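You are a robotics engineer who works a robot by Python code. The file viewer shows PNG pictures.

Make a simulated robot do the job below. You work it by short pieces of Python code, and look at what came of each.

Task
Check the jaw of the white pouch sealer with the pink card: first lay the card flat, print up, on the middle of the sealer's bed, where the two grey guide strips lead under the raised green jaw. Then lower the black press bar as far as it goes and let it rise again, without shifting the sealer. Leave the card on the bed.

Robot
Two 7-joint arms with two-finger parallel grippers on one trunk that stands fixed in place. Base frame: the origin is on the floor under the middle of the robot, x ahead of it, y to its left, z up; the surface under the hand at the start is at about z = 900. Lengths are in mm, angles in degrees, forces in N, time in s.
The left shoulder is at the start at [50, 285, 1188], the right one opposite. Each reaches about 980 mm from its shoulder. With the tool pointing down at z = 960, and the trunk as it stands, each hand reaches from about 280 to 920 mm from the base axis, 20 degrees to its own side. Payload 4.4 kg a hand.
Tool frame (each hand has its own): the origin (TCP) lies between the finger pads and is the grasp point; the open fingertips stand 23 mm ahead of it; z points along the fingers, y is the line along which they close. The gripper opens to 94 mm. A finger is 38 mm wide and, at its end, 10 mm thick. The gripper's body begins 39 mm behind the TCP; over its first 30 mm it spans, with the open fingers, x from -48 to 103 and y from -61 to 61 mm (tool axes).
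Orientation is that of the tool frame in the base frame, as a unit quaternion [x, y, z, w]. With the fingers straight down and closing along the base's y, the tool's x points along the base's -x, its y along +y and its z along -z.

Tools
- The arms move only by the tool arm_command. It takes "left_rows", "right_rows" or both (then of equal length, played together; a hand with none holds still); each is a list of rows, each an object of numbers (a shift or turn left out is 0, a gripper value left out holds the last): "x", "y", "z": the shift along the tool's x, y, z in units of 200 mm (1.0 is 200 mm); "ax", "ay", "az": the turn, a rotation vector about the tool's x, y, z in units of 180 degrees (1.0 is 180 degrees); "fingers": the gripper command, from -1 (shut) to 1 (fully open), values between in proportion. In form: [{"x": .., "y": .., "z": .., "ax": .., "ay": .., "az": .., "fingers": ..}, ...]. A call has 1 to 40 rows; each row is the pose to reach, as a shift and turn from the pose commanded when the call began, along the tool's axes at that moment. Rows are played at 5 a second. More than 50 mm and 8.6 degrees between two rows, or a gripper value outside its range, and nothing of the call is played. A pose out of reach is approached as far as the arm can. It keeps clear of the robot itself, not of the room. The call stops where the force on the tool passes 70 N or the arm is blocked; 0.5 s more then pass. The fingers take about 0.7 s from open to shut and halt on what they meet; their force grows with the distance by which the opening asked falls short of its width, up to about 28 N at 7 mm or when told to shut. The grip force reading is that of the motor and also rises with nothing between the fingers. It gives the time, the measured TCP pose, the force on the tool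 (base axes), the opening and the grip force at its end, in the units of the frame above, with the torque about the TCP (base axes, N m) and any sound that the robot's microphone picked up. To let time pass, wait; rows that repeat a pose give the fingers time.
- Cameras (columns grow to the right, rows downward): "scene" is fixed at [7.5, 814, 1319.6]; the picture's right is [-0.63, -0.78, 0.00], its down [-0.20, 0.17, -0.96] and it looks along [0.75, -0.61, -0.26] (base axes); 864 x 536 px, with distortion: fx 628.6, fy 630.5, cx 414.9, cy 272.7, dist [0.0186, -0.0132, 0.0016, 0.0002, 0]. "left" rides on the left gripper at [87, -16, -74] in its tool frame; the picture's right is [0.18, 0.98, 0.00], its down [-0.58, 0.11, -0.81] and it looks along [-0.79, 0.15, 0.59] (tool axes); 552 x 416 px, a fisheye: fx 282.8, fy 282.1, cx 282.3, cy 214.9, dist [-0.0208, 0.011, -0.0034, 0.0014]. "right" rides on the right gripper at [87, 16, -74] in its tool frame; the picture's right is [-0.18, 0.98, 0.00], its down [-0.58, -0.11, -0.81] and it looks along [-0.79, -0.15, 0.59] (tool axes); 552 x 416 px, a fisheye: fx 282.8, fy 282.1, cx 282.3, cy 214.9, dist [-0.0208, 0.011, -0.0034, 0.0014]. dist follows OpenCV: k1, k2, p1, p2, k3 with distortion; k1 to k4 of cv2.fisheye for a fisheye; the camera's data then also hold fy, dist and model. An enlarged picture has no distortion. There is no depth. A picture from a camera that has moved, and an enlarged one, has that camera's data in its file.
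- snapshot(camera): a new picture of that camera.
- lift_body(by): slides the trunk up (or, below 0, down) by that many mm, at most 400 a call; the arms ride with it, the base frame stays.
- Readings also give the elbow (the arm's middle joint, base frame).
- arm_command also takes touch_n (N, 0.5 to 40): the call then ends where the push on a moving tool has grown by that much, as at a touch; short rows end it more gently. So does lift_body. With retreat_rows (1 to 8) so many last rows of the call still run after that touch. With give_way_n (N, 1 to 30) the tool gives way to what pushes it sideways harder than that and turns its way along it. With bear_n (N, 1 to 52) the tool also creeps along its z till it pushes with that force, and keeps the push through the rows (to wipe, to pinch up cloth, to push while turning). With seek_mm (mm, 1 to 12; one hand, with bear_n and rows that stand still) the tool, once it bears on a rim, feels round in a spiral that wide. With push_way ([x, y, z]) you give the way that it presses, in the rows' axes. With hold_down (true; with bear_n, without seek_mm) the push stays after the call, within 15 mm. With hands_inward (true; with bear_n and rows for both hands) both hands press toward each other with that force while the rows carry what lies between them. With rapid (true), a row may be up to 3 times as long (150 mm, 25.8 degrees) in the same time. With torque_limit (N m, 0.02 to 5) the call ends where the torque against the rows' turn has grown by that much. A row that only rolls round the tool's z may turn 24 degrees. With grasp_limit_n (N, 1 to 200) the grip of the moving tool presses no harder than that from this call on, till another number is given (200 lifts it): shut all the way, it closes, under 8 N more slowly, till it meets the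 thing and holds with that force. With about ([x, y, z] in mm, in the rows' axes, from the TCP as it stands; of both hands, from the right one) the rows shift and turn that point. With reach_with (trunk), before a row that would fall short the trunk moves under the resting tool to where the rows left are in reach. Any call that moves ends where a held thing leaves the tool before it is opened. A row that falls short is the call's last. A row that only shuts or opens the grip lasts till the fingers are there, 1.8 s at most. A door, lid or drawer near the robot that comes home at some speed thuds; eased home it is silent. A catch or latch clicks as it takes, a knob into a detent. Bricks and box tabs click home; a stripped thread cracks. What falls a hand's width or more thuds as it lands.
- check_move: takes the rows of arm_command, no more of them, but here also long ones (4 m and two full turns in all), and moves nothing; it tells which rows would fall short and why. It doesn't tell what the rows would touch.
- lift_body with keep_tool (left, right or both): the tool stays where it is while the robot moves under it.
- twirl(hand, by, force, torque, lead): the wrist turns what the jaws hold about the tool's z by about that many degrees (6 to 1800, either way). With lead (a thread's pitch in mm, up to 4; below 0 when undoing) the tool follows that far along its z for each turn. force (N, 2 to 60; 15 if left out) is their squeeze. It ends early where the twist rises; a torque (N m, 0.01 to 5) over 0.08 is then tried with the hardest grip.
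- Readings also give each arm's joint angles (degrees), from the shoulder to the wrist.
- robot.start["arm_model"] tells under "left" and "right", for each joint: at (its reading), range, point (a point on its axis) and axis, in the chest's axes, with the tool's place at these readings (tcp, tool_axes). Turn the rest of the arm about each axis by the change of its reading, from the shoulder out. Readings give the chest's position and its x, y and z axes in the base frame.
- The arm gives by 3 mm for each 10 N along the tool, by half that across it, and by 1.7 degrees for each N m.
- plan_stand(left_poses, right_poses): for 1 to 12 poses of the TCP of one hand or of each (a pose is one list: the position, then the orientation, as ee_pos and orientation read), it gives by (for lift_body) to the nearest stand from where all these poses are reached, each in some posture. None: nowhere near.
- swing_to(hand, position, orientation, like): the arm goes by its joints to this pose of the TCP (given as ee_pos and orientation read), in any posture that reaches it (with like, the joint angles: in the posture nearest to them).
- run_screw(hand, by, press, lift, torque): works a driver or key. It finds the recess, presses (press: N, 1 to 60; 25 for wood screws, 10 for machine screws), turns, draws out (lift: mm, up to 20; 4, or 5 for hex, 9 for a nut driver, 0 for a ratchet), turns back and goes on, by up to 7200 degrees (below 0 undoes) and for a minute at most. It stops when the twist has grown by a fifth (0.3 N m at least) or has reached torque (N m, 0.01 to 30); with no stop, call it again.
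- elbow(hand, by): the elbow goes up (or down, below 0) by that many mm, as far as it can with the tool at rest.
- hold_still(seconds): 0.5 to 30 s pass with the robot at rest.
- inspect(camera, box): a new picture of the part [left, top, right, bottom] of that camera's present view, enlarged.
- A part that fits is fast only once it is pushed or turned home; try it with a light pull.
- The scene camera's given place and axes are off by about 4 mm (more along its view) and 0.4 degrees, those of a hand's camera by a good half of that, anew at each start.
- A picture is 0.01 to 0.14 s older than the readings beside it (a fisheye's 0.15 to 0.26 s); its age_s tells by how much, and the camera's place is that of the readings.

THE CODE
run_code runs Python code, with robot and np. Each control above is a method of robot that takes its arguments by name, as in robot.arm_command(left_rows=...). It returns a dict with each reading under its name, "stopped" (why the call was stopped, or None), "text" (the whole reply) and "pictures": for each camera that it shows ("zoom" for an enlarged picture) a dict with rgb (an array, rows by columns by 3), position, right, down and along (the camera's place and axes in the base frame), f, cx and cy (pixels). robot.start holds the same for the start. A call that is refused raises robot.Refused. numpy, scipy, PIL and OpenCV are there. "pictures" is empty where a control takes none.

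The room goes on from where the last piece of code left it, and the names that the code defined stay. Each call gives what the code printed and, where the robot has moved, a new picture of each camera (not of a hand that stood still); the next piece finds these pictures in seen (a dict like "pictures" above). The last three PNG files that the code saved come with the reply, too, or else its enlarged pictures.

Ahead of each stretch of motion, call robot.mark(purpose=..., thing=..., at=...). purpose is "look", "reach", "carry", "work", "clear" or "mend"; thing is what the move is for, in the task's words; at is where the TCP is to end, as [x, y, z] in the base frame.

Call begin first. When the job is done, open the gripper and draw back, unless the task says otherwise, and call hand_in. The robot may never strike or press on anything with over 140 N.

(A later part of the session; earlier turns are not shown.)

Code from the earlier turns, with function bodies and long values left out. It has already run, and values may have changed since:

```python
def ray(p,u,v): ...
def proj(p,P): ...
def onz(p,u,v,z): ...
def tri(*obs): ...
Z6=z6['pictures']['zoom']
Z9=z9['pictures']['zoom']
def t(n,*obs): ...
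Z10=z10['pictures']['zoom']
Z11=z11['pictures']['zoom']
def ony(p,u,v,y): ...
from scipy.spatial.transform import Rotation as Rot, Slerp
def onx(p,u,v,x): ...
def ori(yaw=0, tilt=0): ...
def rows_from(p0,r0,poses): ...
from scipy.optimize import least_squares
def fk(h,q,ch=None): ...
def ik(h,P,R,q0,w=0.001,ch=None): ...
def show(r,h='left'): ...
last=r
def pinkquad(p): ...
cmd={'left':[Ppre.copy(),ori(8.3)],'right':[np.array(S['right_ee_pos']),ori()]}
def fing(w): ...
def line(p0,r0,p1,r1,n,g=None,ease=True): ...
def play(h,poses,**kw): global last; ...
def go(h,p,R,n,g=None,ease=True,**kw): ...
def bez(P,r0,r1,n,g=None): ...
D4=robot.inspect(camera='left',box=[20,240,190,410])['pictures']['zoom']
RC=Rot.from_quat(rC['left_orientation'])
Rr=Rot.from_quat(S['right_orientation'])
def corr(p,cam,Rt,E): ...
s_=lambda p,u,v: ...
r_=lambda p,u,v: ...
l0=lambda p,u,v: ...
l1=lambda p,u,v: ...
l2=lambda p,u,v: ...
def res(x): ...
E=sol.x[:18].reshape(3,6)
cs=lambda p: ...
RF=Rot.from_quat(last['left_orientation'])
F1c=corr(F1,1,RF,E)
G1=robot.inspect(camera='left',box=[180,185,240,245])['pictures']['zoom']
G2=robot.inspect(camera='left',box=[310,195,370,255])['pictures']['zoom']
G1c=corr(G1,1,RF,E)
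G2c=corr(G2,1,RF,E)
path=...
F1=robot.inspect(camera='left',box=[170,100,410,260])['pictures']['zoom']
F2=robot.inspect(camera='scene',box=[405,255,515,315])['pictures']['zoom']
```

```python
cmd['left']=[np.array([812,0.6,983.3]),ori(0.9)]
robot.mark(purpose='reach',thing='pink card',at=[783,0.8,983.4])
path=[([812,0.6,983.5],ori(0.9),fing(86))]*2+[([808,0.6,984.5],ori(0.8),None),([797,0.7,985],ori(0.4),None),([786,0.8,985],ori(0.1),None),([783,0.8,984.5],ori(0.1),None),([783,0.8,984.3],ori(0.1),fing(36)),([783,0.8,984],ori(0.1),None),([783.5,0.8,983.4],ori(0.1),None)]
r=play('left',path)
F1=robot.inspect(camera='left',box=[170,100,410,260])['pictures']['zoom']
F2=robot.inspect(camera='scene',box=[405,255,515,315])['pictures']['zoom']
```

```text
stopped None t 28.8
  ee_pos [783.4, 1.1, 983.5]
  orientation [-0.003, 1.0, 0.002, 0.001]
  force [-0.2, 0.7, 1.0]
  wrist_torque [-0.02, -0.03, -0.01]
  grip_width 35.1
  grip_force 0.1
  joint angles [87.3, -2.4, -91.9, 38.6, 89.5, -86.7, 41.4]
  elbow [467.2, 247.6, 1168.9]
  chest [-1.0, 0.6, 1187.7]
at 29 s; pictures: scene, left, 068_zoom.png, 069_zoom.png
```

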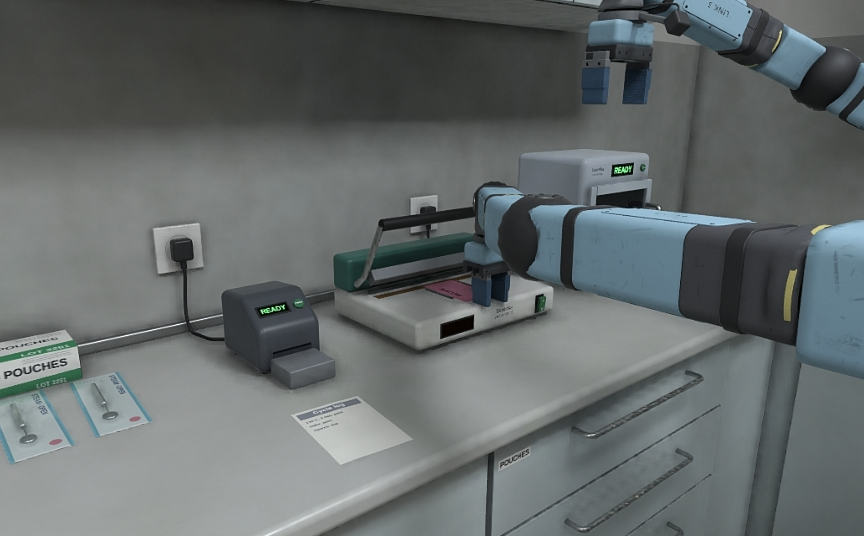

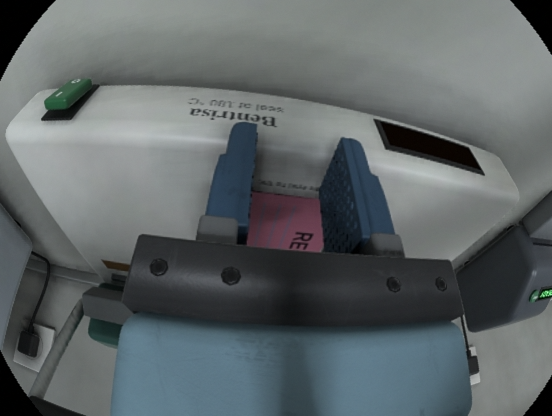

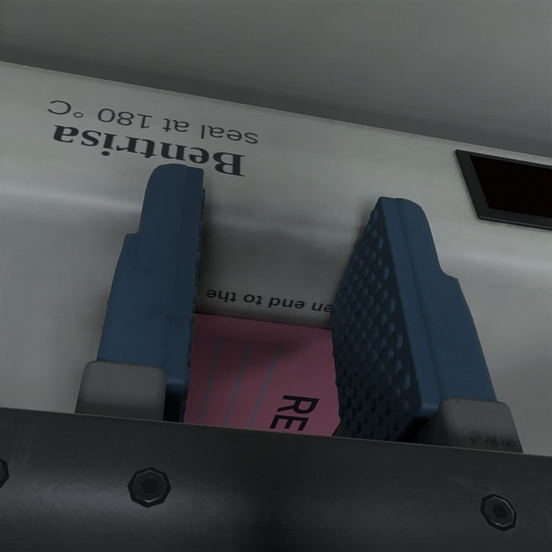

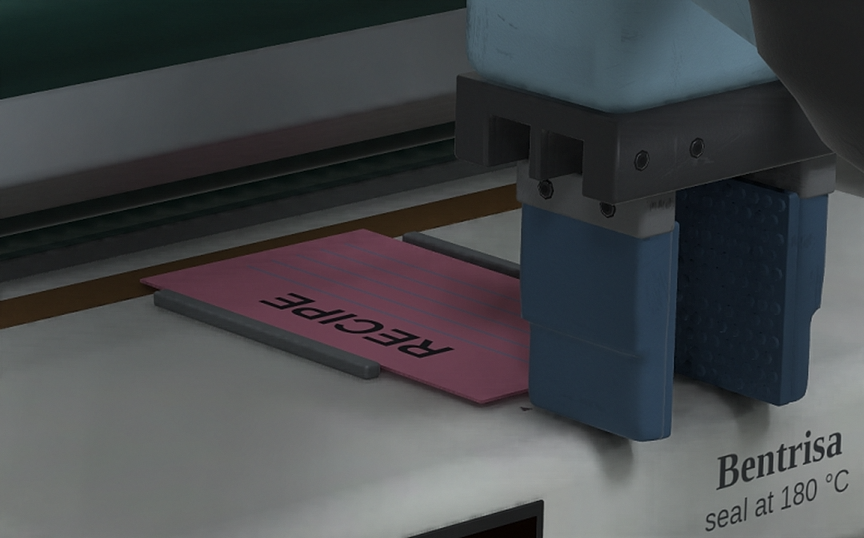

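```python
print([onz(cs(F2),*uv,962.4) for uv in [(139,279),(363,229),(483,402)]])
robot.mark(purpose='work',thing='pink card',at=[818,0.8,983.4])
path=line(*cmd['left'],[817.5,0.8,983.4],ori(0.1),10,ease=False)
print(robot.check_move(left_rows=rows_from(*cmd['left'],path))['text'])
r=play('left',path,touch_n=3.0)
F1=robot.inspect(camera='left',box=[170,100,410,260])['pictures']['zoom']
F2=robot.inspect(camera='scene',box=[400,255,510,315])['pictures']['zoom']
```

```text
[array([937.2,  39.3, 962.4]), array([936.5, -36.7, 962.4]), array([809. ,  40.6, 962.4])]
every row is in reach
stopped stopped in row 8 (left hand): the force on the tool changed by as much as was asked; the commanded pose now lies on the row's line, as far along as the tool got t 31.0
  ee_pos [805.0, 0.9, 982.7]
  orientation [-0.003, 1.0, 0.002, 0.002]
  force [-0.1, 0.7, 0.3]
  wrist_torque [0.01, -0.01, 0.0]
  grip_width 35.2
  grip_force 0.0
  joint angles [86.9, -7.9, -91.1, 26.1, 89.0, -87.0, 34.4]
  elbow [466.0, 207.6, 1163.7]
  chest [-1.0, 0.6, 1187.7]
at 31 s; pictures: scene, left, 073_zoom.png, 074_zoom.png
```

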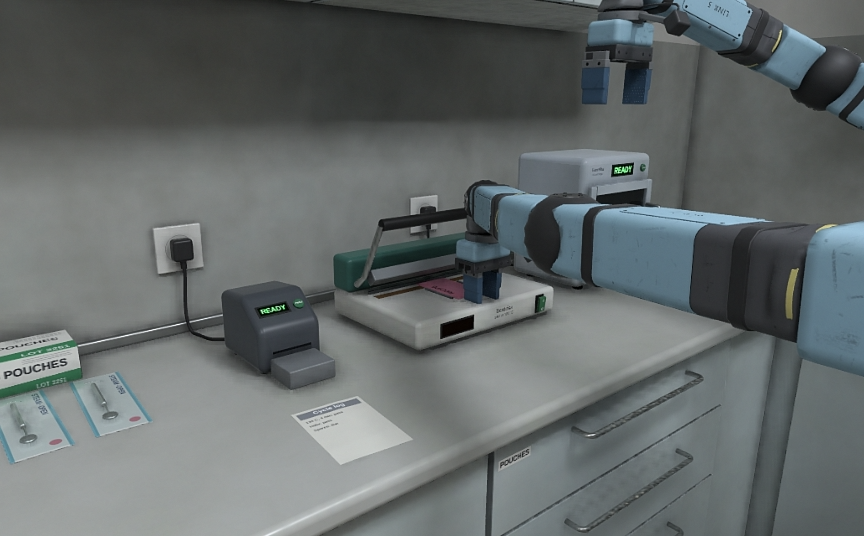

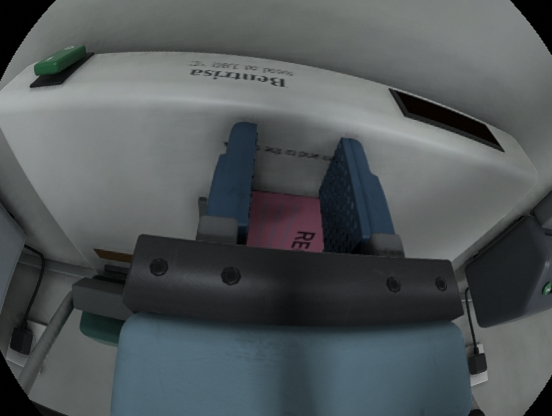

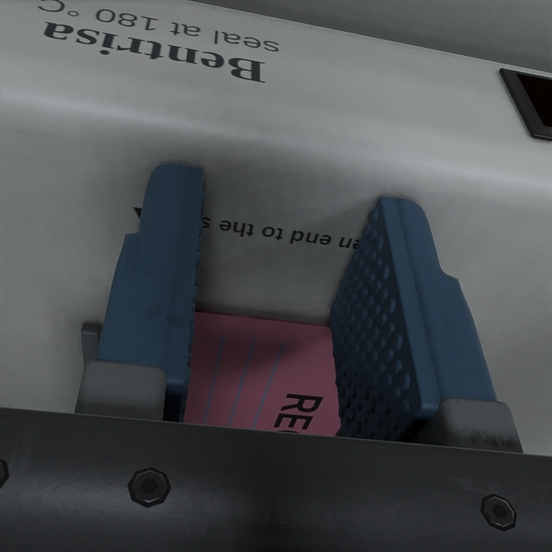

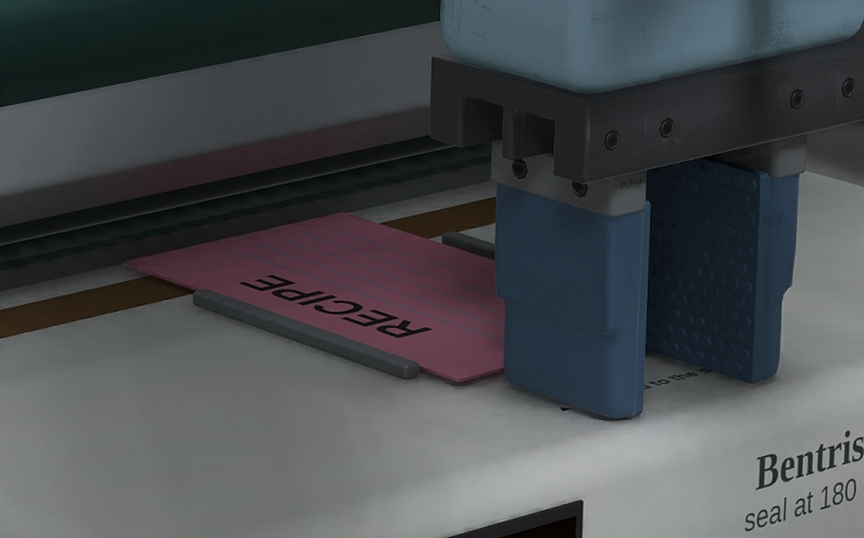

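```python
print([onz(cs(F2),*uv,962.4) for uv in [(122,263),(343,212),(461,381)]])
print('guide',onz(cs(F2),412,364,963.4), onz(cs(F2),201,291,963.4))
print('stop foot',onz(cs(F2),10,288,960.3),onz(cs(F2),420,197,960.3))
RF=Rot.from_quat(last['left_orientation']); F1c=corr(F1,1,RF,E)
print('rear edge',onz(F1c,200,311,962.4),onz(F1c,325,326,962.4))
H1=robot.inspect(camera='scene',box=[408,268,458,298])['pictures']['zoom']
H2=robot.inspect(camera='left',box=[70,225,150,305])['pictures']['zoom']
print(last['text'])
```

```text
[array([957.3,  41.4, 962.4]), array([958.6, -35.3, 962.4]), array([829.9,  40.9, 962.4])]
guide [844.7  43.1 963.4] [922.9  43.7 963.4]
stop foot [962.9  73.5 960.3] [962.5 -66.7 960.3]
rear edge [830.3 -13.6 962.4] [830.3  19.5 962.4]
t: 31.0
left_ee_pos: [805.0, 0.9, 982.7]
left_orientation: [-0.003, 1.0, 0.002, 0.002]
left_force: [-0.1, 0.7, 0.3]
left_wrist_torque: [0.01, -0.01, 0.0]
left_grip_width: 35.2
left_grip_force: 0.0
left_joint angles: [86.9, -7.9, -91.1, 26.1, 89.0, -87.0, 34.4]
left_elbow: [466.0, 207.6, 1163.7]
right_ee_pos: [588.9, -51.1, 1338.9]
right_orientation: [0.001, 1.0, 0.0, 0.0]
right_force: [-0.2, 0.0, -0.3]
right_wrist_torque: [0.0, -0.01, 0.01]
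right_grip_width: 93.9
right_grip_force: 0.1
right_joint angles: [113.7, 16.7, -80.2, 77.8, -70.1, 110.1, -113.4]
right_elbow: [424.1, -388.6, 1355.3]
left joints allow a turn about the tool's z of: [200.0, -130.0]
trunk travel left (down, up): [-268.0, 295.0]
chest position: [-1.0, 0.6, 1187.7]
chest axes: [[1.0, 0.0, 0.0001], [0.0, 1.0, 0.0], [-0.0001, 0.0, 1.0]]
stopped in row 8 (left hand): the force on the tool changed by as much as was asked; the commanded pose now lies on the row's line, as far along as the tool got
at 31 s; pictures: 076_zoom.png, 077_zoom.png
```

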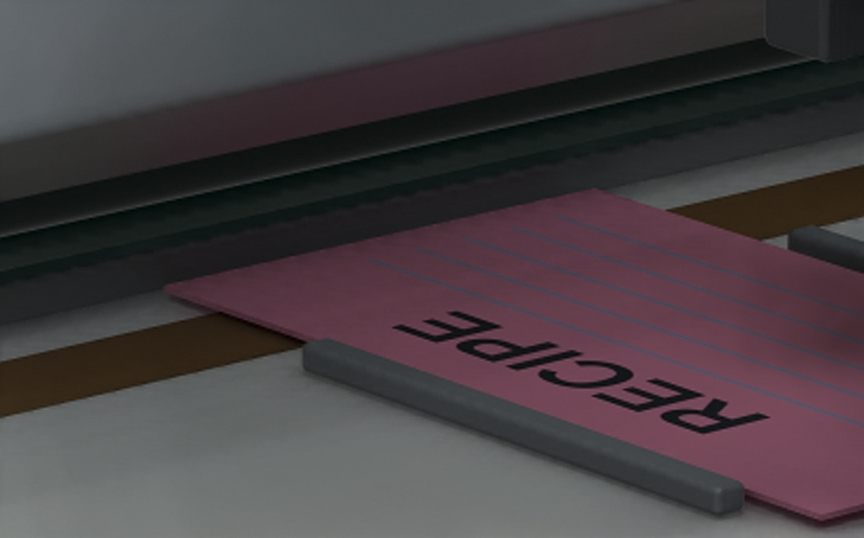

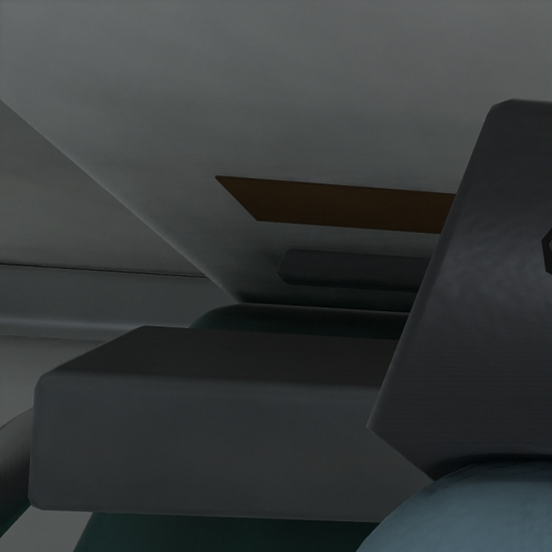

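```python
def tri2(*obs):
    A=np.zeros((2,2));b=np.zeros(2)
    for p,u,v in obs:
        o,d=ray(p,u,v);o=o[[0,2]];d=d[[0,2]];d/=np.linalg.norm(d);M=np.eye(2)-np.outer(d,d);A+=M;b+=M@o
    return np.linalg.solve(A,b)
H2c=corr(H2,1,RF,E);Z9c=corr(Z9,2,Rr,E)
print('front bottom',tri((H2c,37,376),(Z9c,199,218),(cs(Z11),401,392)))
print('front top',tri((H2c,28,509),(Z9c,206,293),(cs(Z11),375,338)))
for y in(-158,-160): print([ony(H2c,*uv,y) for uv in [(37,376),(28,509),(148,325)]])
for y in(160,162): print([ony(cs(Z6),*uv,y) for uv in [(303,305),(273,236),(268,342),(243,290)]])
for y in (171,): print('rod',ony(cs(Z6),176,341,y),ony(cs(Z6),226,284,y),ony(cs(Z10),411,142,y))
print('bar top/bot',ony(cs(Z10),420,107,170),ony(cs(Z10),424,178,170))
def plane_dir(p,uvs):
    out=[]
    for uv in uvs:
        o,d=ray(p,*uv); out.append(np.arctan2(d[2],d[0]))
    return o[[0,2]],out
cams=[plane_dir(cs(Z11),[(300,97),(300,161)]),plane_dir(Z9c,[(300,381),(300,463)]),plane_dir(corr(D4,1,RC,E),[(280,219),(280,277)])]
def f(x):
    out=[]
    for o,an in cams:
        for a in an:
            v=x[:2]-o; out.append(abs(v[0]*np.sin(a)-v[1]*np.cos(a))-x[2])
    return out
s=least_squares(f,[895,1108,11]);print(s.x,s.fun)
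```

```text
front bottom (array([ 930.3, -157.7,  997.2]), [0.9, 0.4, 0.5])
front top (array([ 946.1, -158.9, 1014.2]), [0.8, 0.9, 0.2])
[array([ 929.1, -158. ,  997.7]), array([ 943.1, -158. , 1014.6]), array([ 948.6, -158. ,  982. ])]
[array([ 932.1, -160. ,  996.8]), array([ 946.3, -160. , 1013.9]), array([ 951.9, -160. ,  980.9])]
[array([928.5, 160. , 997.7]), array([ 942.6,  160. , 1014.7]), array([945.9, 160. , 982.9]), array([957.9, 160. , 995.5])]
[array([925.7, 162. , 998.7]), array([ 939.7,  162. , 1015.6]), array([943., 162., 984.]), array([955. , 162. , 996.5])]
rod [976.2 171.  978.2] [ 950.2  171.  1000.9] [ 893.4  171.  1108.4]
bar top/bot [ 889.9  170.  1119.8] [ 888.1  170.  1097.8]
[ 898.  1106.9   10.6] [-0.6  0.3 -0.   0.4 -0.3  0.2]
at 31 s; pictures: none, as the robot has not moved
```

```python
Hn=np.array([978,1.0,977.]);B0=np.array([895.5,1.0,1107.7]);tl=65
zt=np.array([np.sin(np.radians(tl)),0,-np.cos(np.radians(tl))]);nn=np.array([-zt[2],0,zt[0]])
def box(x,y,z,n=5): return np.array(np.meshgrid(np.linspace(*x,n),np.linspace(*y,n),np.linspace(*z,n))).reshape(3,-1).T
HP=np.vstack([box((-19,19),(20,34),(-39,23)),box((-19,19),(-34,-20),(-39,23)),box((-48,48),(-61,61),(-100,-39)),box((60,115),(-45,15),(-110,-55)),box((-50,50),(-50,50),(-210,-100))])
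def clear(path):
    o=[]
    for p,R,_ in path:
        W=p+R.apply(HP); db=np.hypot(W[:,0]-B0[0],W[:,2]-B0[2]).min()-11
        dbed=np.hypot(np.maximum(770-W[:,0],0),np.maximum(W[:,2]-960,0)).min()
        o.append((round(db),round(dbed),round(W[:,2].min()-900)))
    return o
for roll in (90,-90):
    Rp=ori(0,tl)*Rot.from_euler('z',roll,degrees=True)
    pos=bez([cmd['left'][0],[785,1,1050],[765,1,1165],B0-45*zt],ori(),ori(),22)
    sl=Slerp([0,1],Rot.concatenate([cmd['left'][1],Rp]))
    w=np.array([0,0,.3,.6,.9]+[1]*13+[.8,.5,.2,0]);ss=np.cumsum(w)/w.sum()
    path=[(p,sl(min(s,1)),fing(40) if i>6 else None) for i,((p,_,_),s) in enumerate(zip(pos,ss))]
    print(roll,Rp.as_matrix()[:,0],np.degrees((cmd['left'][1].inv()*Rp).magnitude())/w.sum(),clear(path))
    print(robot.check_move(left_rows=rows_from(*cmd['left'],path+[(B0,Rp),([860,1,1075],Rp),([825,1,1015],Rp)]))['text'])
    q=np.array(last['left_joint angles'])
    for i,(p,R,_) in enumerate(path+[(B0,Rp,0),([860,1,1075],Rp,0),([825,1,1015],Rp,0)]):
        q,e=ik('left',np.array(p),R,q,w=0.02)
        if i%6==0 or i>20: print('  ',q,fk('left',q)[2][3])
    if roll==90: P90=(path,Rp)
    else: Pm90=(path,Rp)
```

```text
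90 [-0.  1. -0.] 6.55329888714391 [(30, 1, 61), (32, 4, 64), (35, 9, 69), (37, 16, 76), (40, 23, 83), (42, 32, 92), (41, 43, 103), (43, 55, 115), (51, 68, 128), (62, 81, 141), (55, 94, 154), (51, 105, 165), (49, 114, 174), (48, 122, 182), (47, 127, 187), (44, 130, 190), (39, 131, 191), (33, 131, 191), (28, 130, 190), (23, 128, 188), (20, 127, 187), (19, 126, 186)]
every row is in reach
   [ 87.   -7.5 -91.1  26.9  89.  -87.   34.8] [ 463.3  209.7 1166.5]
   [ 93.2  -1.5 -97.1  46.3  80.5 -85.2  30.2] [ 468.9  254.1 1209.4]
   [ 102.8    3.1 -104.8   62.8   65.9  -76.7   14.8] [ 461.3  287.9 1276. ]
   [ 104.8    5.3 -113.2   65.9   47.1  -55.2   -0.5] [ 458.1  305.  1287.7]
   [ 104.1    5.  -114.4   64.1   44.5  -51.2   -2.3] [ 459.5  302.8 1282.2]
   [ 100.1    0.9 -114.5   52.2   46.4  -45.6   -7.3] [ 465.3  273.1 1253.6]
   [  99.8    4.1 -115.6   62.3   39.9  -49.8    1.2] [ 465.6  296.6 1251.5]
   [  96.7    5.8 -117.2   69.4   32.1  -53.5    9.7] [ 467.9  309.7 1227.8]
-90 [-0. -1. -0.] 6.535258091493662 [(30, 1, 61), (32, 4, 64), (35, 9, 69), (36, 16, 76), (40, 23, 83), (41, 33, 93), (40, 43, 103), (42, 56, 116), (51, 68, 128), (62, 81, 141), (55, 94, 154), (51, 105, 165), (49, 114, 174), (48, 122, 182), (47, 127, 187), (43, 130, 190), (39, 131, 191), (33, 131, 191), (28, 130, 190), (23, 128, 188), (20, 127, 187), (19, 126, 186)]
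every row is in reach
   [ 87.   -7.5 -91.1  26.9  89.  -87.   34.8] [ 463.3  209.7 1166.5]
   [ 89.5   6.1 -88.3  53.7  84.8 -74.9  67. ] [ 469.8  309.2 1184.9]
   [ 92.7  13.5 -87.1  70.9  63.9 -62.  113.7] [ 462.6  363.2 1208.6]
   [ 89.6   9.5 -86.7  67.2  31.7 -61.2 157.3] [ 467.6  334.  1186.2]
   [ 88.7   7.8 -86.7  64.1  27.9 -60.8 161.9] [ 468.8  322.  1180.1]
   [ 87.6   3.3 -86.9  52.2  28.6 -53.8 158.8] [ 470.2  288.9 1171.5]
   [ 85.1   7.2 -88.2  62.3  24.2 -58.2 164.7] [ 467.8  317.5 1153.3]
   [ 80.5   9.8 -89.9  69.4  17.8 -60.9 171. ] [ 461.6  336.1 1119.1]
at 31 s; pictures: scene
```

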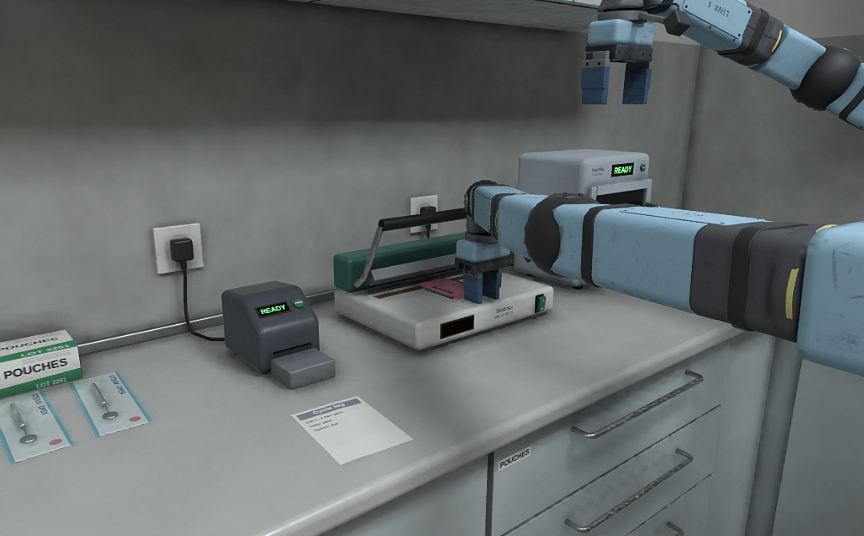

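```python
path,Rp=P90
robot.mark(purpose='reach',thing='black press bar',at=B0.tolist())
r=play('left',path)
J1=robot.inspect(camera='scene',box=[400,170,540,260])['pictures']['zoom']
J2=robot.inspect(camera='right',box=[275,120,395,240])['pictures']['zoom']
J3=robot.inspect(camera='scene',box=[320,180,570,370])['pictures']['zoom']
```

```text
stopped None t 35.9
  ee_pos [856.4, 1.0, 1127.9]
  orientation [0.597, 0.597, 0.375, 0.382]
  force [-0.6, -0.2, -0.8]
  wrist_torque [0.0, -0.02, 0.01]
  grip_width 40.5
  grip_force 0.0
  joint angles [103.5, 5.2, -113.5, 63.8, 44.4, -50.8, -2.9]
  elbow [458.9, 305.5, 1280.5]
  chest [1.7, -0.2, 1190.3]
at 36 s; pictures: scene, left, 082_zoom.png, 083_zoom.png, 084_zoom.png
```

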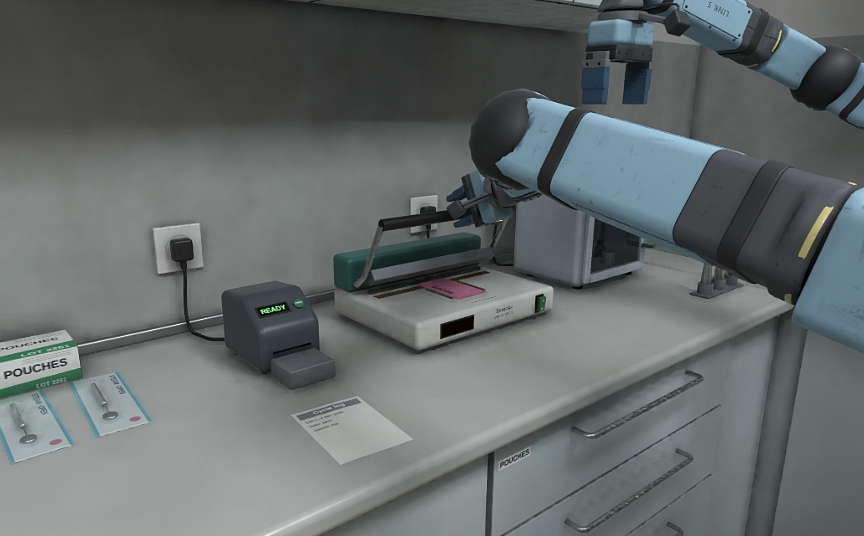

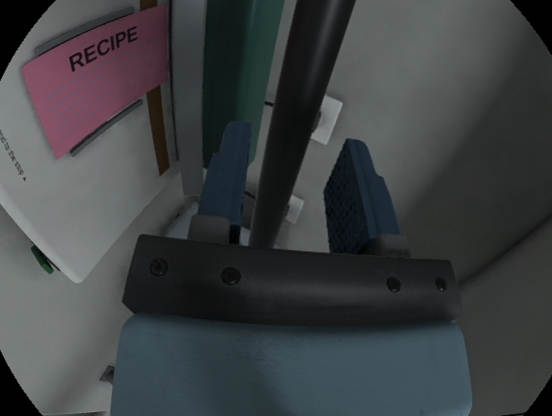

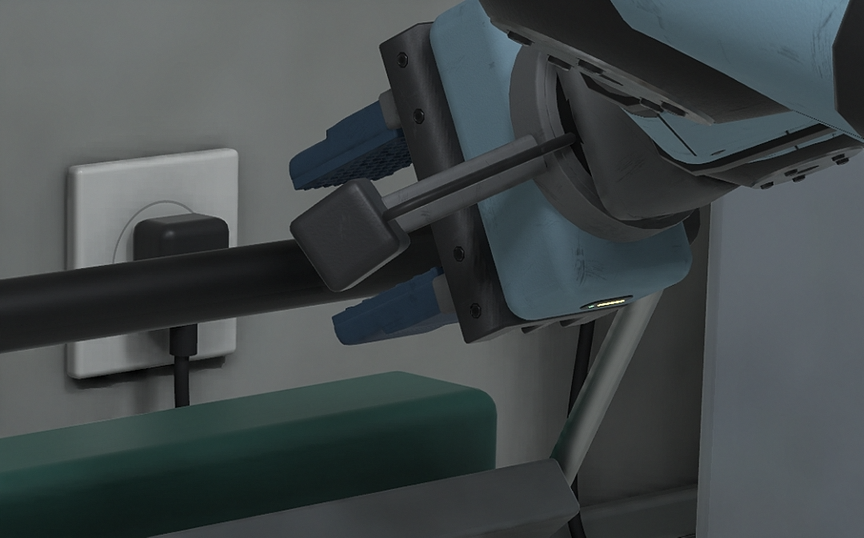

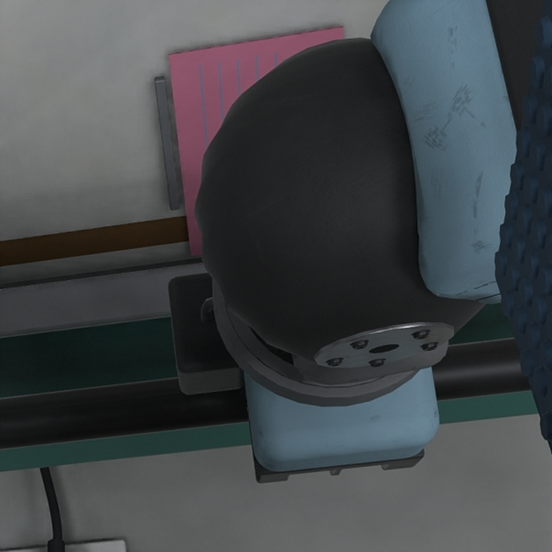

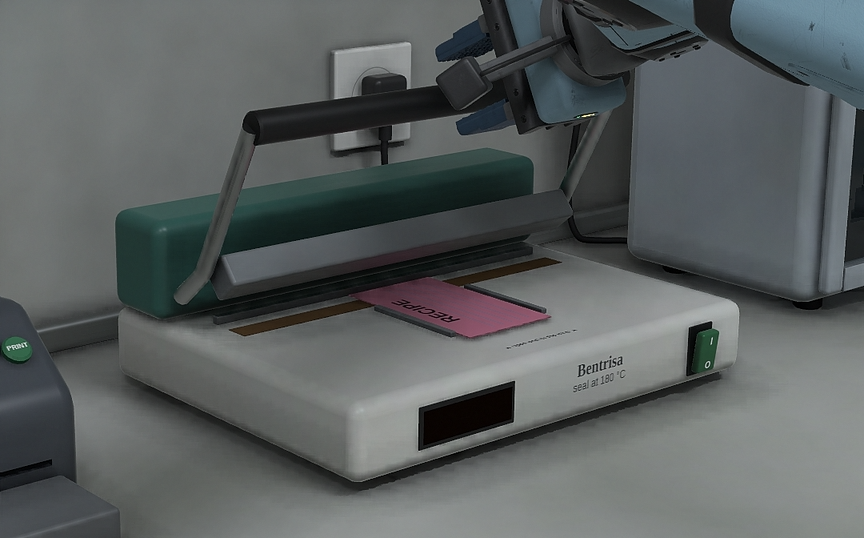

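```python
RF=Rot.from_quat(last['left_orientation']);Lc=corr(seen['left'],1,RF,E)
cams.append(plane_dir(Lc,[(274,101),(323,101)]))
s=least_squares(f,[895,1108,11]);print(s.x,s.fun)
K1=robot.inspect(camera='left',box=[10,0,210,180])['pictures']['zoom']
K2=robot.inspect(camera='left',box=[230,40,370,180])['pictures']['zoom']
print(RF.inv().apply(np.array([s.x[0],1,s.x[1]])-last['left_ee_pos']))
```

```text
[ 897.9 1107.    10.8] [-0.8  0.2 -0.2  0.2 -0.4 -0.   0.4  0.6]
[ 0.4 -1.3 46.4]
at 36 s; pictures: 086_zoom.png, 087_zoom.png
```

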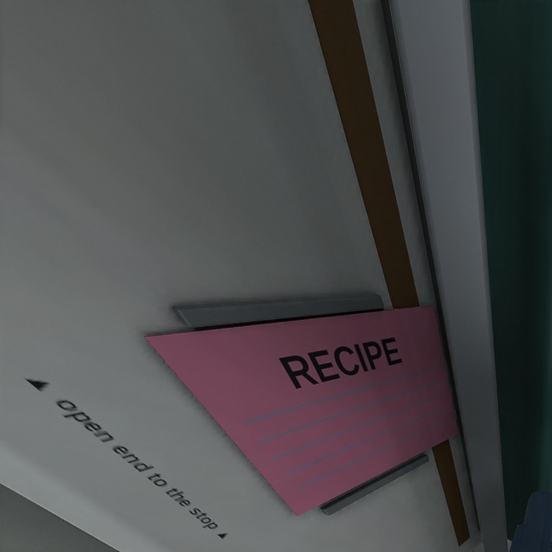

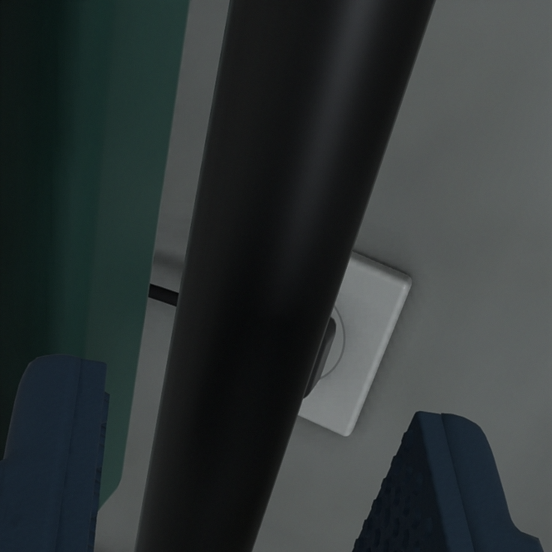

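```python
B0=np.array([897.5,1,1107.])
def Bar(th): return Hn+Rot.from_euler('y',-th,degrees=True).apply(B0-Hn)
def arc(th): return Bar(th)-9.3*nn-(-3+11*np.radians(th))*zt
print(Bar(20),Bar(40))
r=go('left',arc(0)+5*nn,Rp,5)
robot.mark(purpose='work',thing='black press bar',at=arc(38).tolist())
if np.linalg.norm(r['left_force'])<4:
    r=play('left',[(arc(th),Rp,None) for th in np.arange(0,15.1,1.5)],touch_n=18)
    J3=robot.inspect(camera='scene',box=[320,180,570,370])['pictures']['zoom']
    J4=robot.inspect(camera='scene',box=[345,200,425,295])['pictures']['zoom']
    print(cmd['left'][0],proj(cs(J4),Bar(15)+[0,168,0]))
```

```text
[ 857.9    1.  1071.6] [ 832.8    1.  1024.8]
stopped None t 37.3
  ee_pos [899.9, 1.2, 1101.1]
  orientation [0.597, 0.597, 0.375, 0.382]
  force [-0.7, -0.6, 0.0]
  wrist_torque [-0.03, -0.03, 0.01]
  grip_width 40.5
  grip_force 0.0
  joint angles [98.7, 0.8, -112.9, 50.8, 45.8, -45.0, -8.5]
  elbow [466.0, 274.2, 1245.9]
  chest [1.7, -0.1, 1190.3]
stopped None t 40.0
  ee_pos [864.2, 0.6, 1074.1]
  orientation [0.598, 0.596, 0.375, 0.382]
  force [0.9, -1.7, 2.8]
  wrist_torque [0.06, -0.03, -0.02]
  grip_width 40.7
  grip_force 0.8
  joint angles [99.3, 4.1, -114.9, 61.3, 40.2, -48.9, 0.3]
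  elbow [466.7, 298.1, 1247.3]
  chest [-0.3, -0.0, 1188.1]
[ 862.8    1.  1073.3] [468.9 240.1]
at 40 s; pictures: scene, left, 090_zoom.png, 091_zoom.png
```

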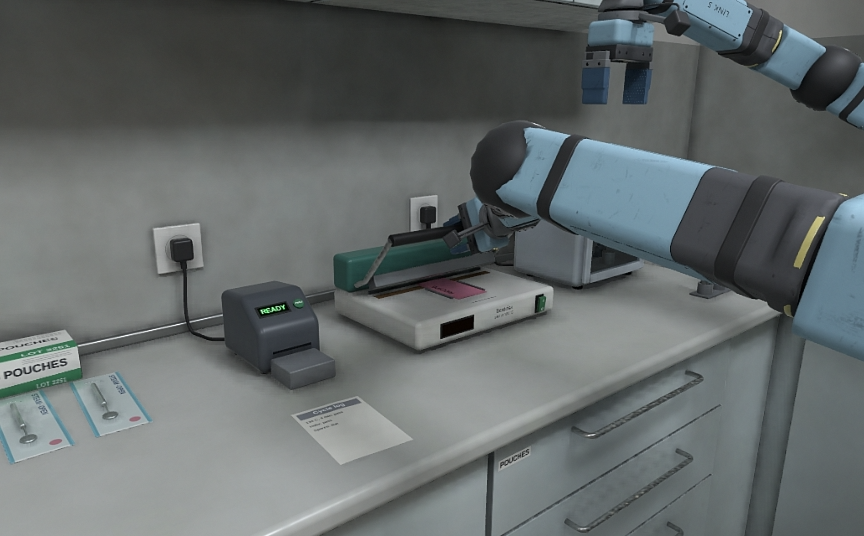

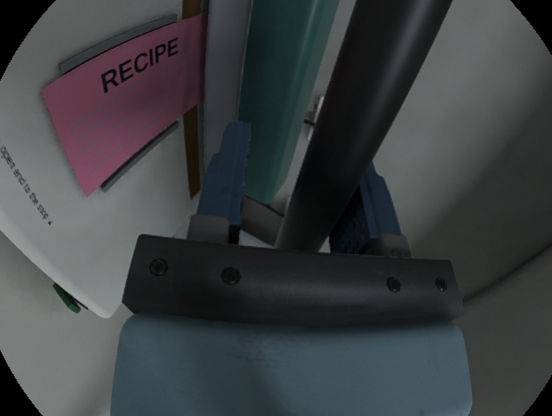

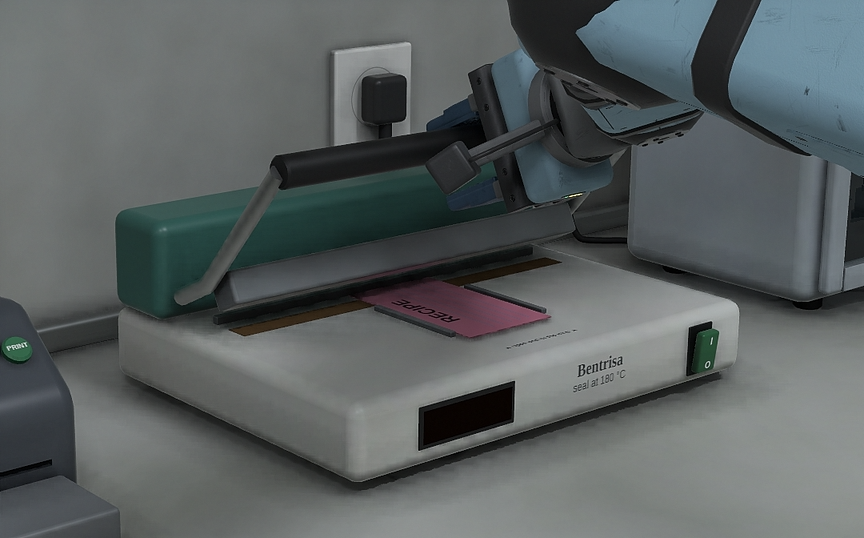

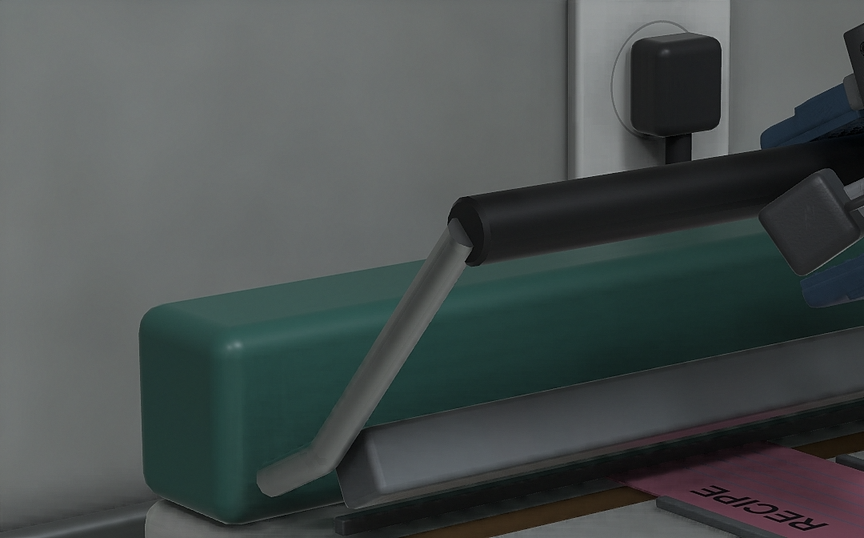

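```python
ths=list(np.arange(16.7,33,1.7))+list(np.arange(33,44.1,0.8))
r=play('left',[(arc(th),Rp,None) for th in ths],touch_n=14)
print(r['text'])
def th_of(p): 
    tt=np.arange(0,50,0.1); d=[np.linalg.norm(arc(x)-p) for x in tt]; return tt[np.argmin(d)],min(d)
print(th_of(np.array(r['left_ee_pos'])))
J3=robot.inspect(camera='scene',box=[320,180,570,370])['pictures']['zoom']
J4=robot.inspect(camera='scene',box=[345,255,425,310])['pictures']['zoom']
```

```text
stopped stopped in row 24 (left hand): the force on the tool changed by as much as was asked; the commanded pose now lies on the row's line, as far along as the tool got t 45.2
  ee_pos [826.5, 0.8, 1022.4]
  orientation [0.597, 0.594, 0.379, 0.384]
  force [2.2, -0.8, 5.3]
  wrist_torque [0.03, -0.02, -0.01]
  grip_width 41.2
  grip_force 3.0
  joint angles [97.4, 5.9, -117.5, 69.4, 32.4, -52.8, 9.9]
  elbow [467.6, 311.4, 1230.6]
  chest [-1.4, -0.1, 1186.7]
t: 45.2
left_ee_pos: [826.5, 0.8, 1022.4]
left_orientation: [0.597, 0.594, 0.379, 0.384]
left_force: [2.2, -0.8, 5.3]
left_wrist_torque: [0.03, -0.02, -0.01]
left_grip_width: 41.2
left_grip_force: 3.0
left_joint angles: [97.4, 5.9, -117.5, 69.4, 32.4, -52.8, 9.9]
left_elbow: [467.6, 311.4, 1230.6]
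right_ee_pos: [587.8, -51.2, 1339.2]
right_orientation: [0.001, 1.0, 0.0, 0.001]
right_force: [-0.8, -0.2, -0.4]
right_wrist_torque: [0.01, -0.02, 0.01]
right_grip_width: 93.9
right_grip_force: 0.1
right_joint angles: [113.8, 16.7, -80.2, 77.7, -70.1, 110.2, -113.4]
right_elbow: [419.3, -386.9, 1354.4]
left joints allow a turn about the tool's z of: [200.0, -230.0]
trunk travel left (down, up): [-267.0, 296.0]
chest position: [-1.4, -0.1, 1186.7]
chest axes: [[1.0, 0.0, 0.0006], [0.0, 1.0, 0.0], [-0.0006, 0.0, 1.0]]
heard: thud
stopped in row 24 (left hand): the force on the tool changed by as much as was asked; the commanded pose now lies on the row's line, as far along as the tool got
(np.float64(38.300000000000004), np.float64(0.2724927172612965))
at 45 s; pictures: scene, left, 094_zoom.png, 095_zoom.png
```

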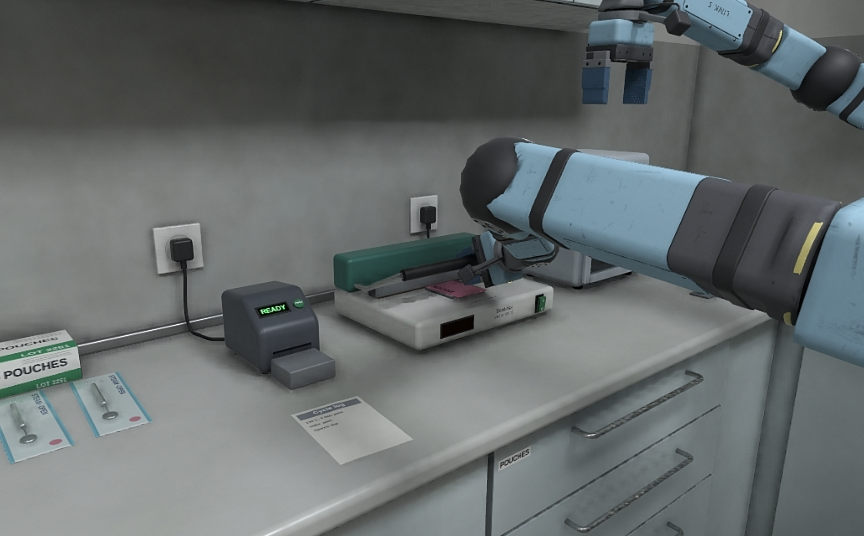

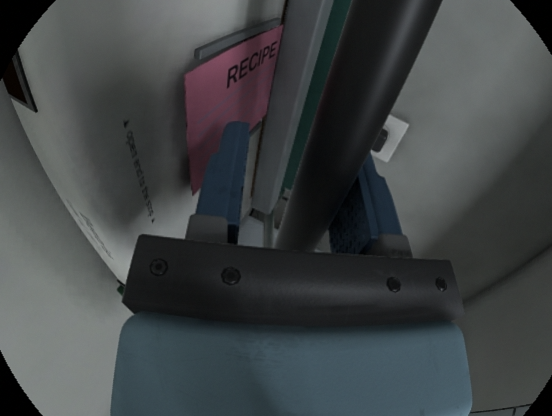

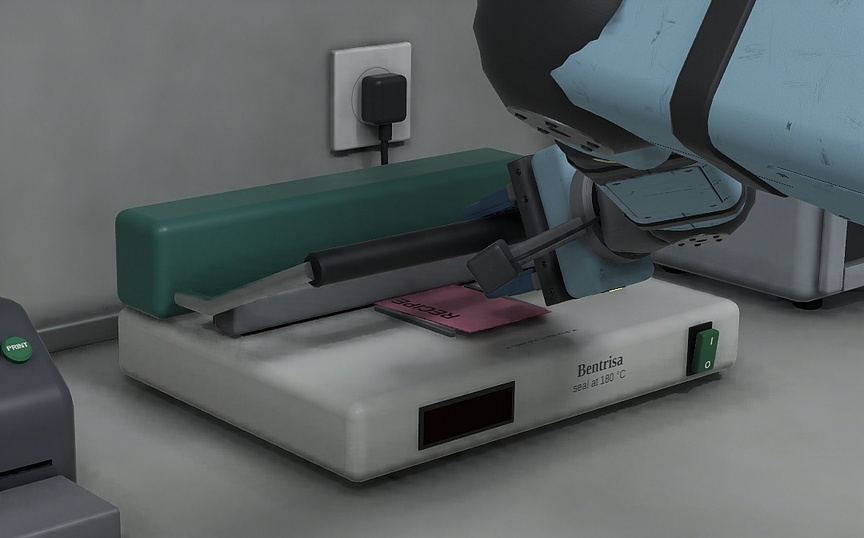

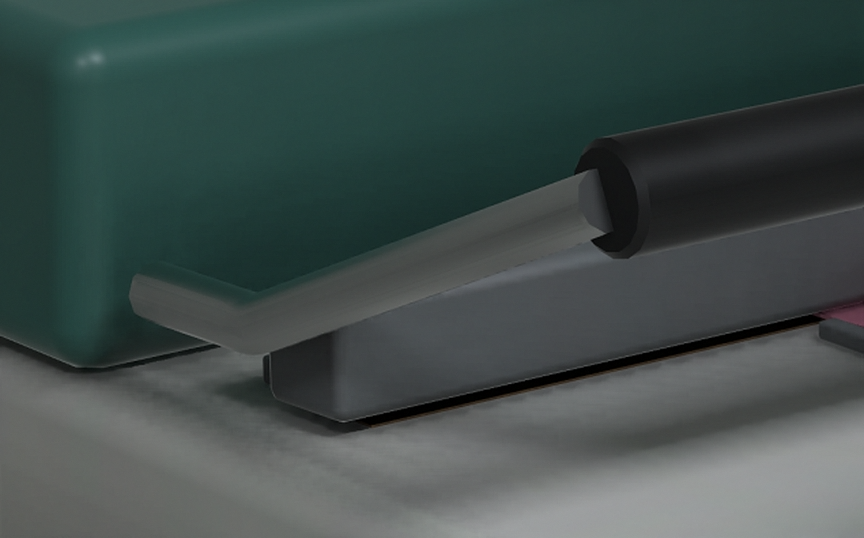

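```python
P=ony(cs(J4),607,200,169);v=P-Hn;print(P,np.degrees(np.arctan2(B0[2]-Hn[2],Hn[0]-B0[0])-np.arctan2(v[2],-v[0])))
print('jaw',ony(cs(J4),343,422,160),ony(cs(J4),272,398,160))
K1=robot.inspect(camera='left',box=[235,10,315,90])['pictures']['zoom']
K2=robot.inspect(camera='scene',box=[412,272,462,302])['pictures']['zoom']
K3=robot.inspect(camera='left',box=[225,130,325,230])['pictures']['zoom']
```

```text
[ 834.5  169.  1029.4] 38.16086069704168
jaw [928.2 160.  963.5] [951.9 160.  962.5]
at 45 s; pictures: 097_zoom.png, 098_zoom.png, 099_zoom.png
```

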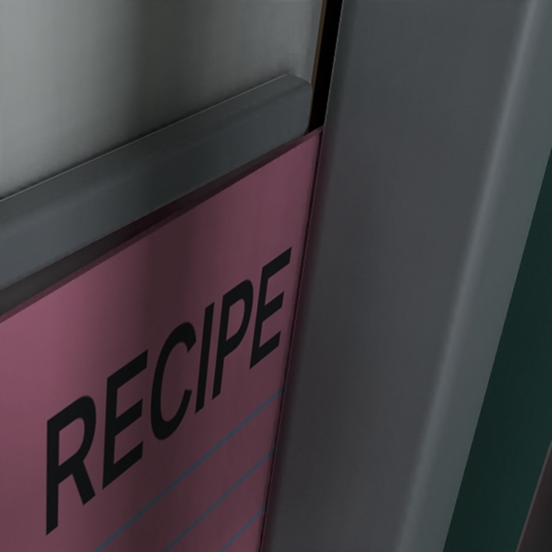

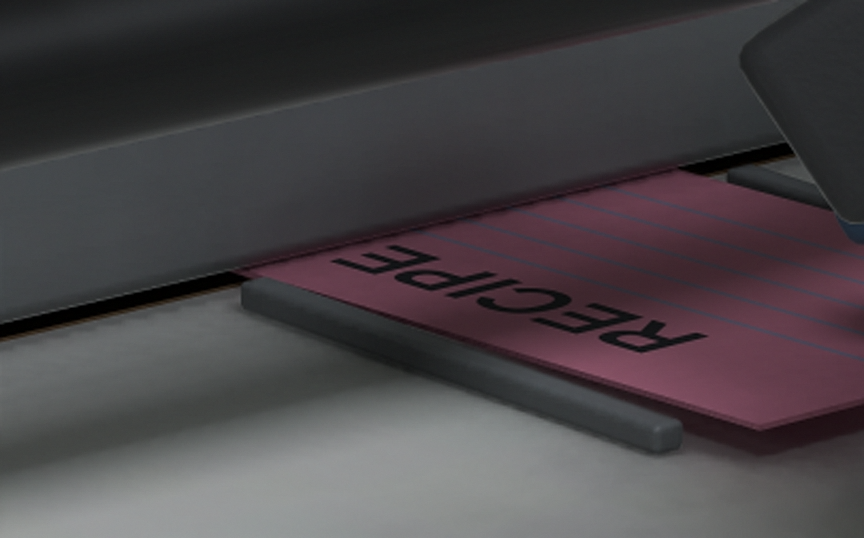

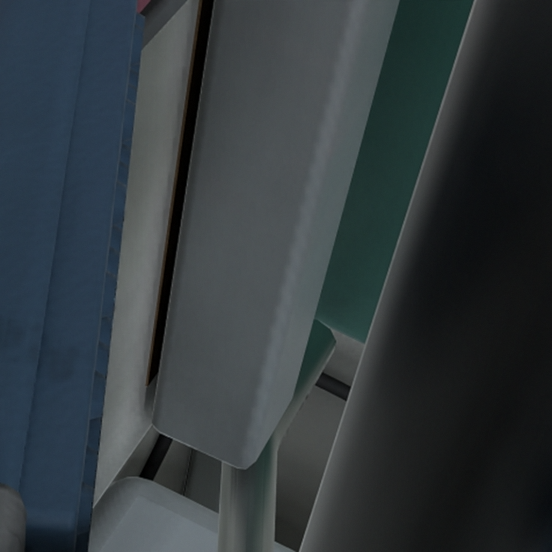

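```python
robot.mark(purpose='work',thing='black press bar',at=(arc(0)+7*nn).tolist())
ss=np.linspace(0,1,13)[1:]; ss=ss*ss*(3-2*ss)
path=[(arc(38.3*(1-s)),Rp,None) for s in ss[:-1]]+[(arc(0)+2*nn,Rp,None),(arc(0)+7*nn,Rp,None)]
r=play('left',path)
print([l for l in r['text'].split('\n') if 'heard' in l])
if not r['stopped'] and np.linalg.norm(r['left_force'])<2.5:
    robot.mark(purpose='clear',thing='black press bar',at=[740,110,1170])
    p0=cmd['left'][0]
    path=bez([p0,p0-80*zt,p0-140*zt,[740,110,1170]],Rp,Rp,12)
    path=[(p,R,1.0 if i>=3 else None) for i,(p,R,_) in enumerate(path)]
    r=play('left',path)
    print([l for l in r['text'].split('\n') if 'heard' in l])
J3=robot.inspect(camera='scene',box=[320,180,570,370])['pictures']['zoom']
M1=robot.inspect(camera='scene',box=[405,255,515,315])['pictures']['zoom']
M2=robot.inspect(camera='right',box=[295,110,375,190])['pictures']['zoom']
```

```text
stopped None t 48.2
  ee_pos [899.3, 1.0, 1100.6]
  orientation [0.597, 0.599, 0.376, 0.378]
  force [0.6, -0.2, 0.1]
  wrist_torque [-0.01, 0.02, -0.02]
  grip_width 40.3
  grip_force 0.0
  joint angles [99.0, 0.5, -113.8, 50.7, 46.4, -45.3, -8.2]
  elbow [465.1, 271.0, 1248.2]
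  chest [0.5, 0.1, 1188.8]
[]
stopped None t 51.0
  ee_pos [740.6, 109.2, 1168.8]
  orientation [0.599, 0.599, 0.377, 0.376]
  force [0.5, -0.8, 0.2]
  wrist_torque [0.0, 0.0, 0.0]
  grip_width 94.0
  grip_force 0.1
  joint angles [114.3, 25.3, -115.1, 96.9, 41.7, -60.1, 3.9]
  elbow [408.5, 446.3, 1340.7]
  chest [0.6, 0.3, 1188.4]
[]
at 51 s; pictures: scene, left, 102_zoom.png, 103_zoom.png, 104_zoom.png
```

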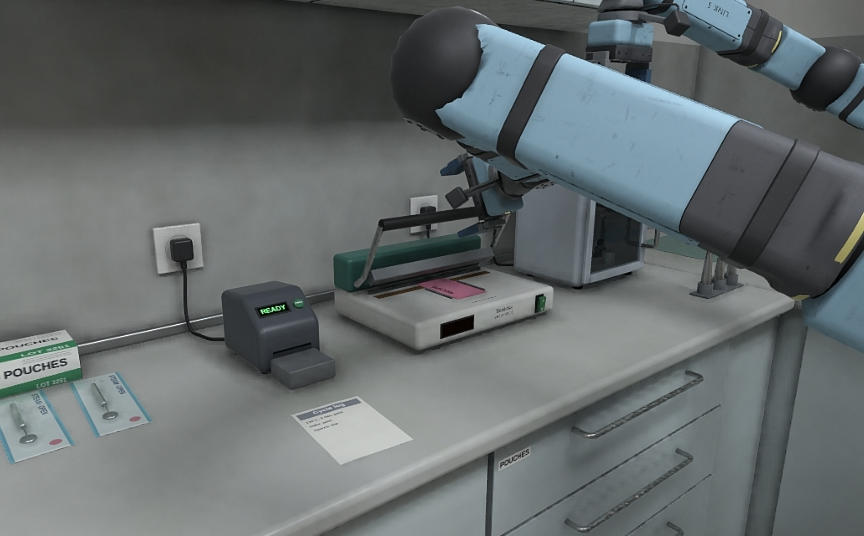

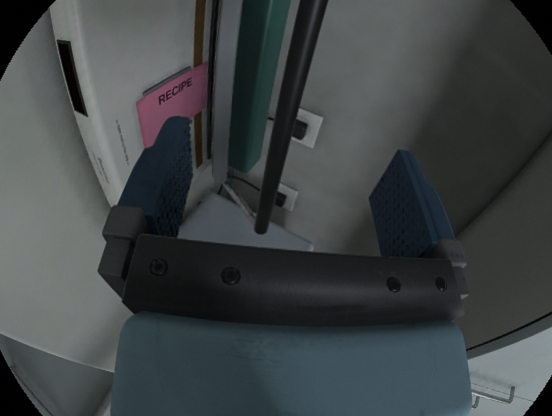

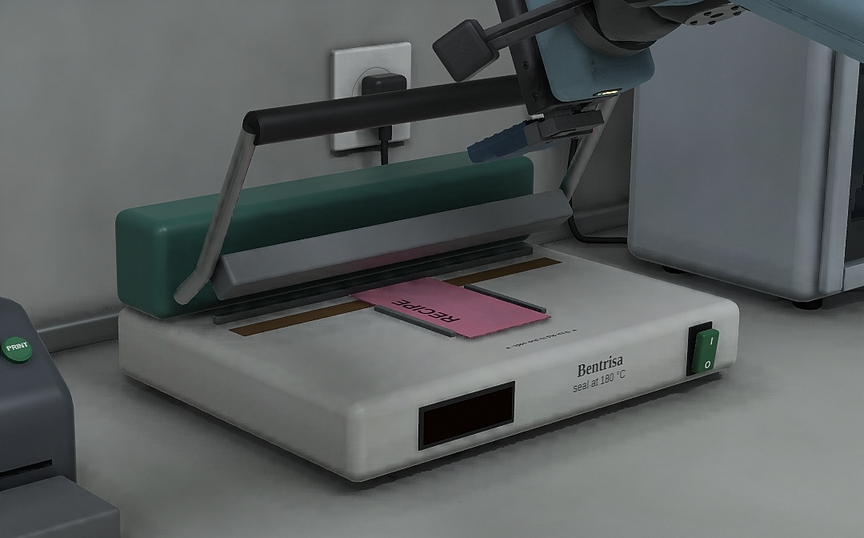

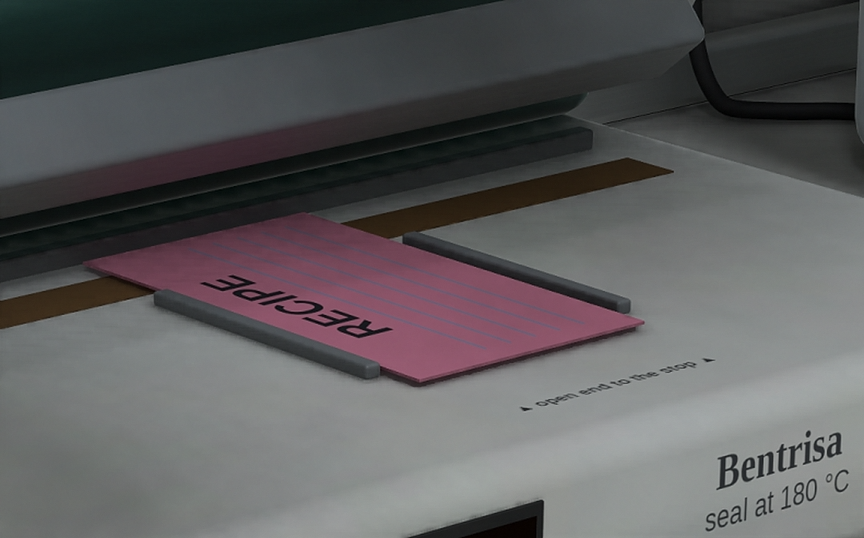

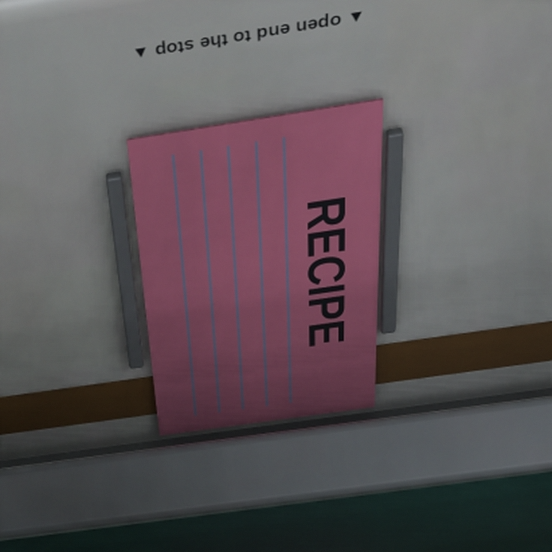

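Request:
hand_in()

```text
Handed in.
```

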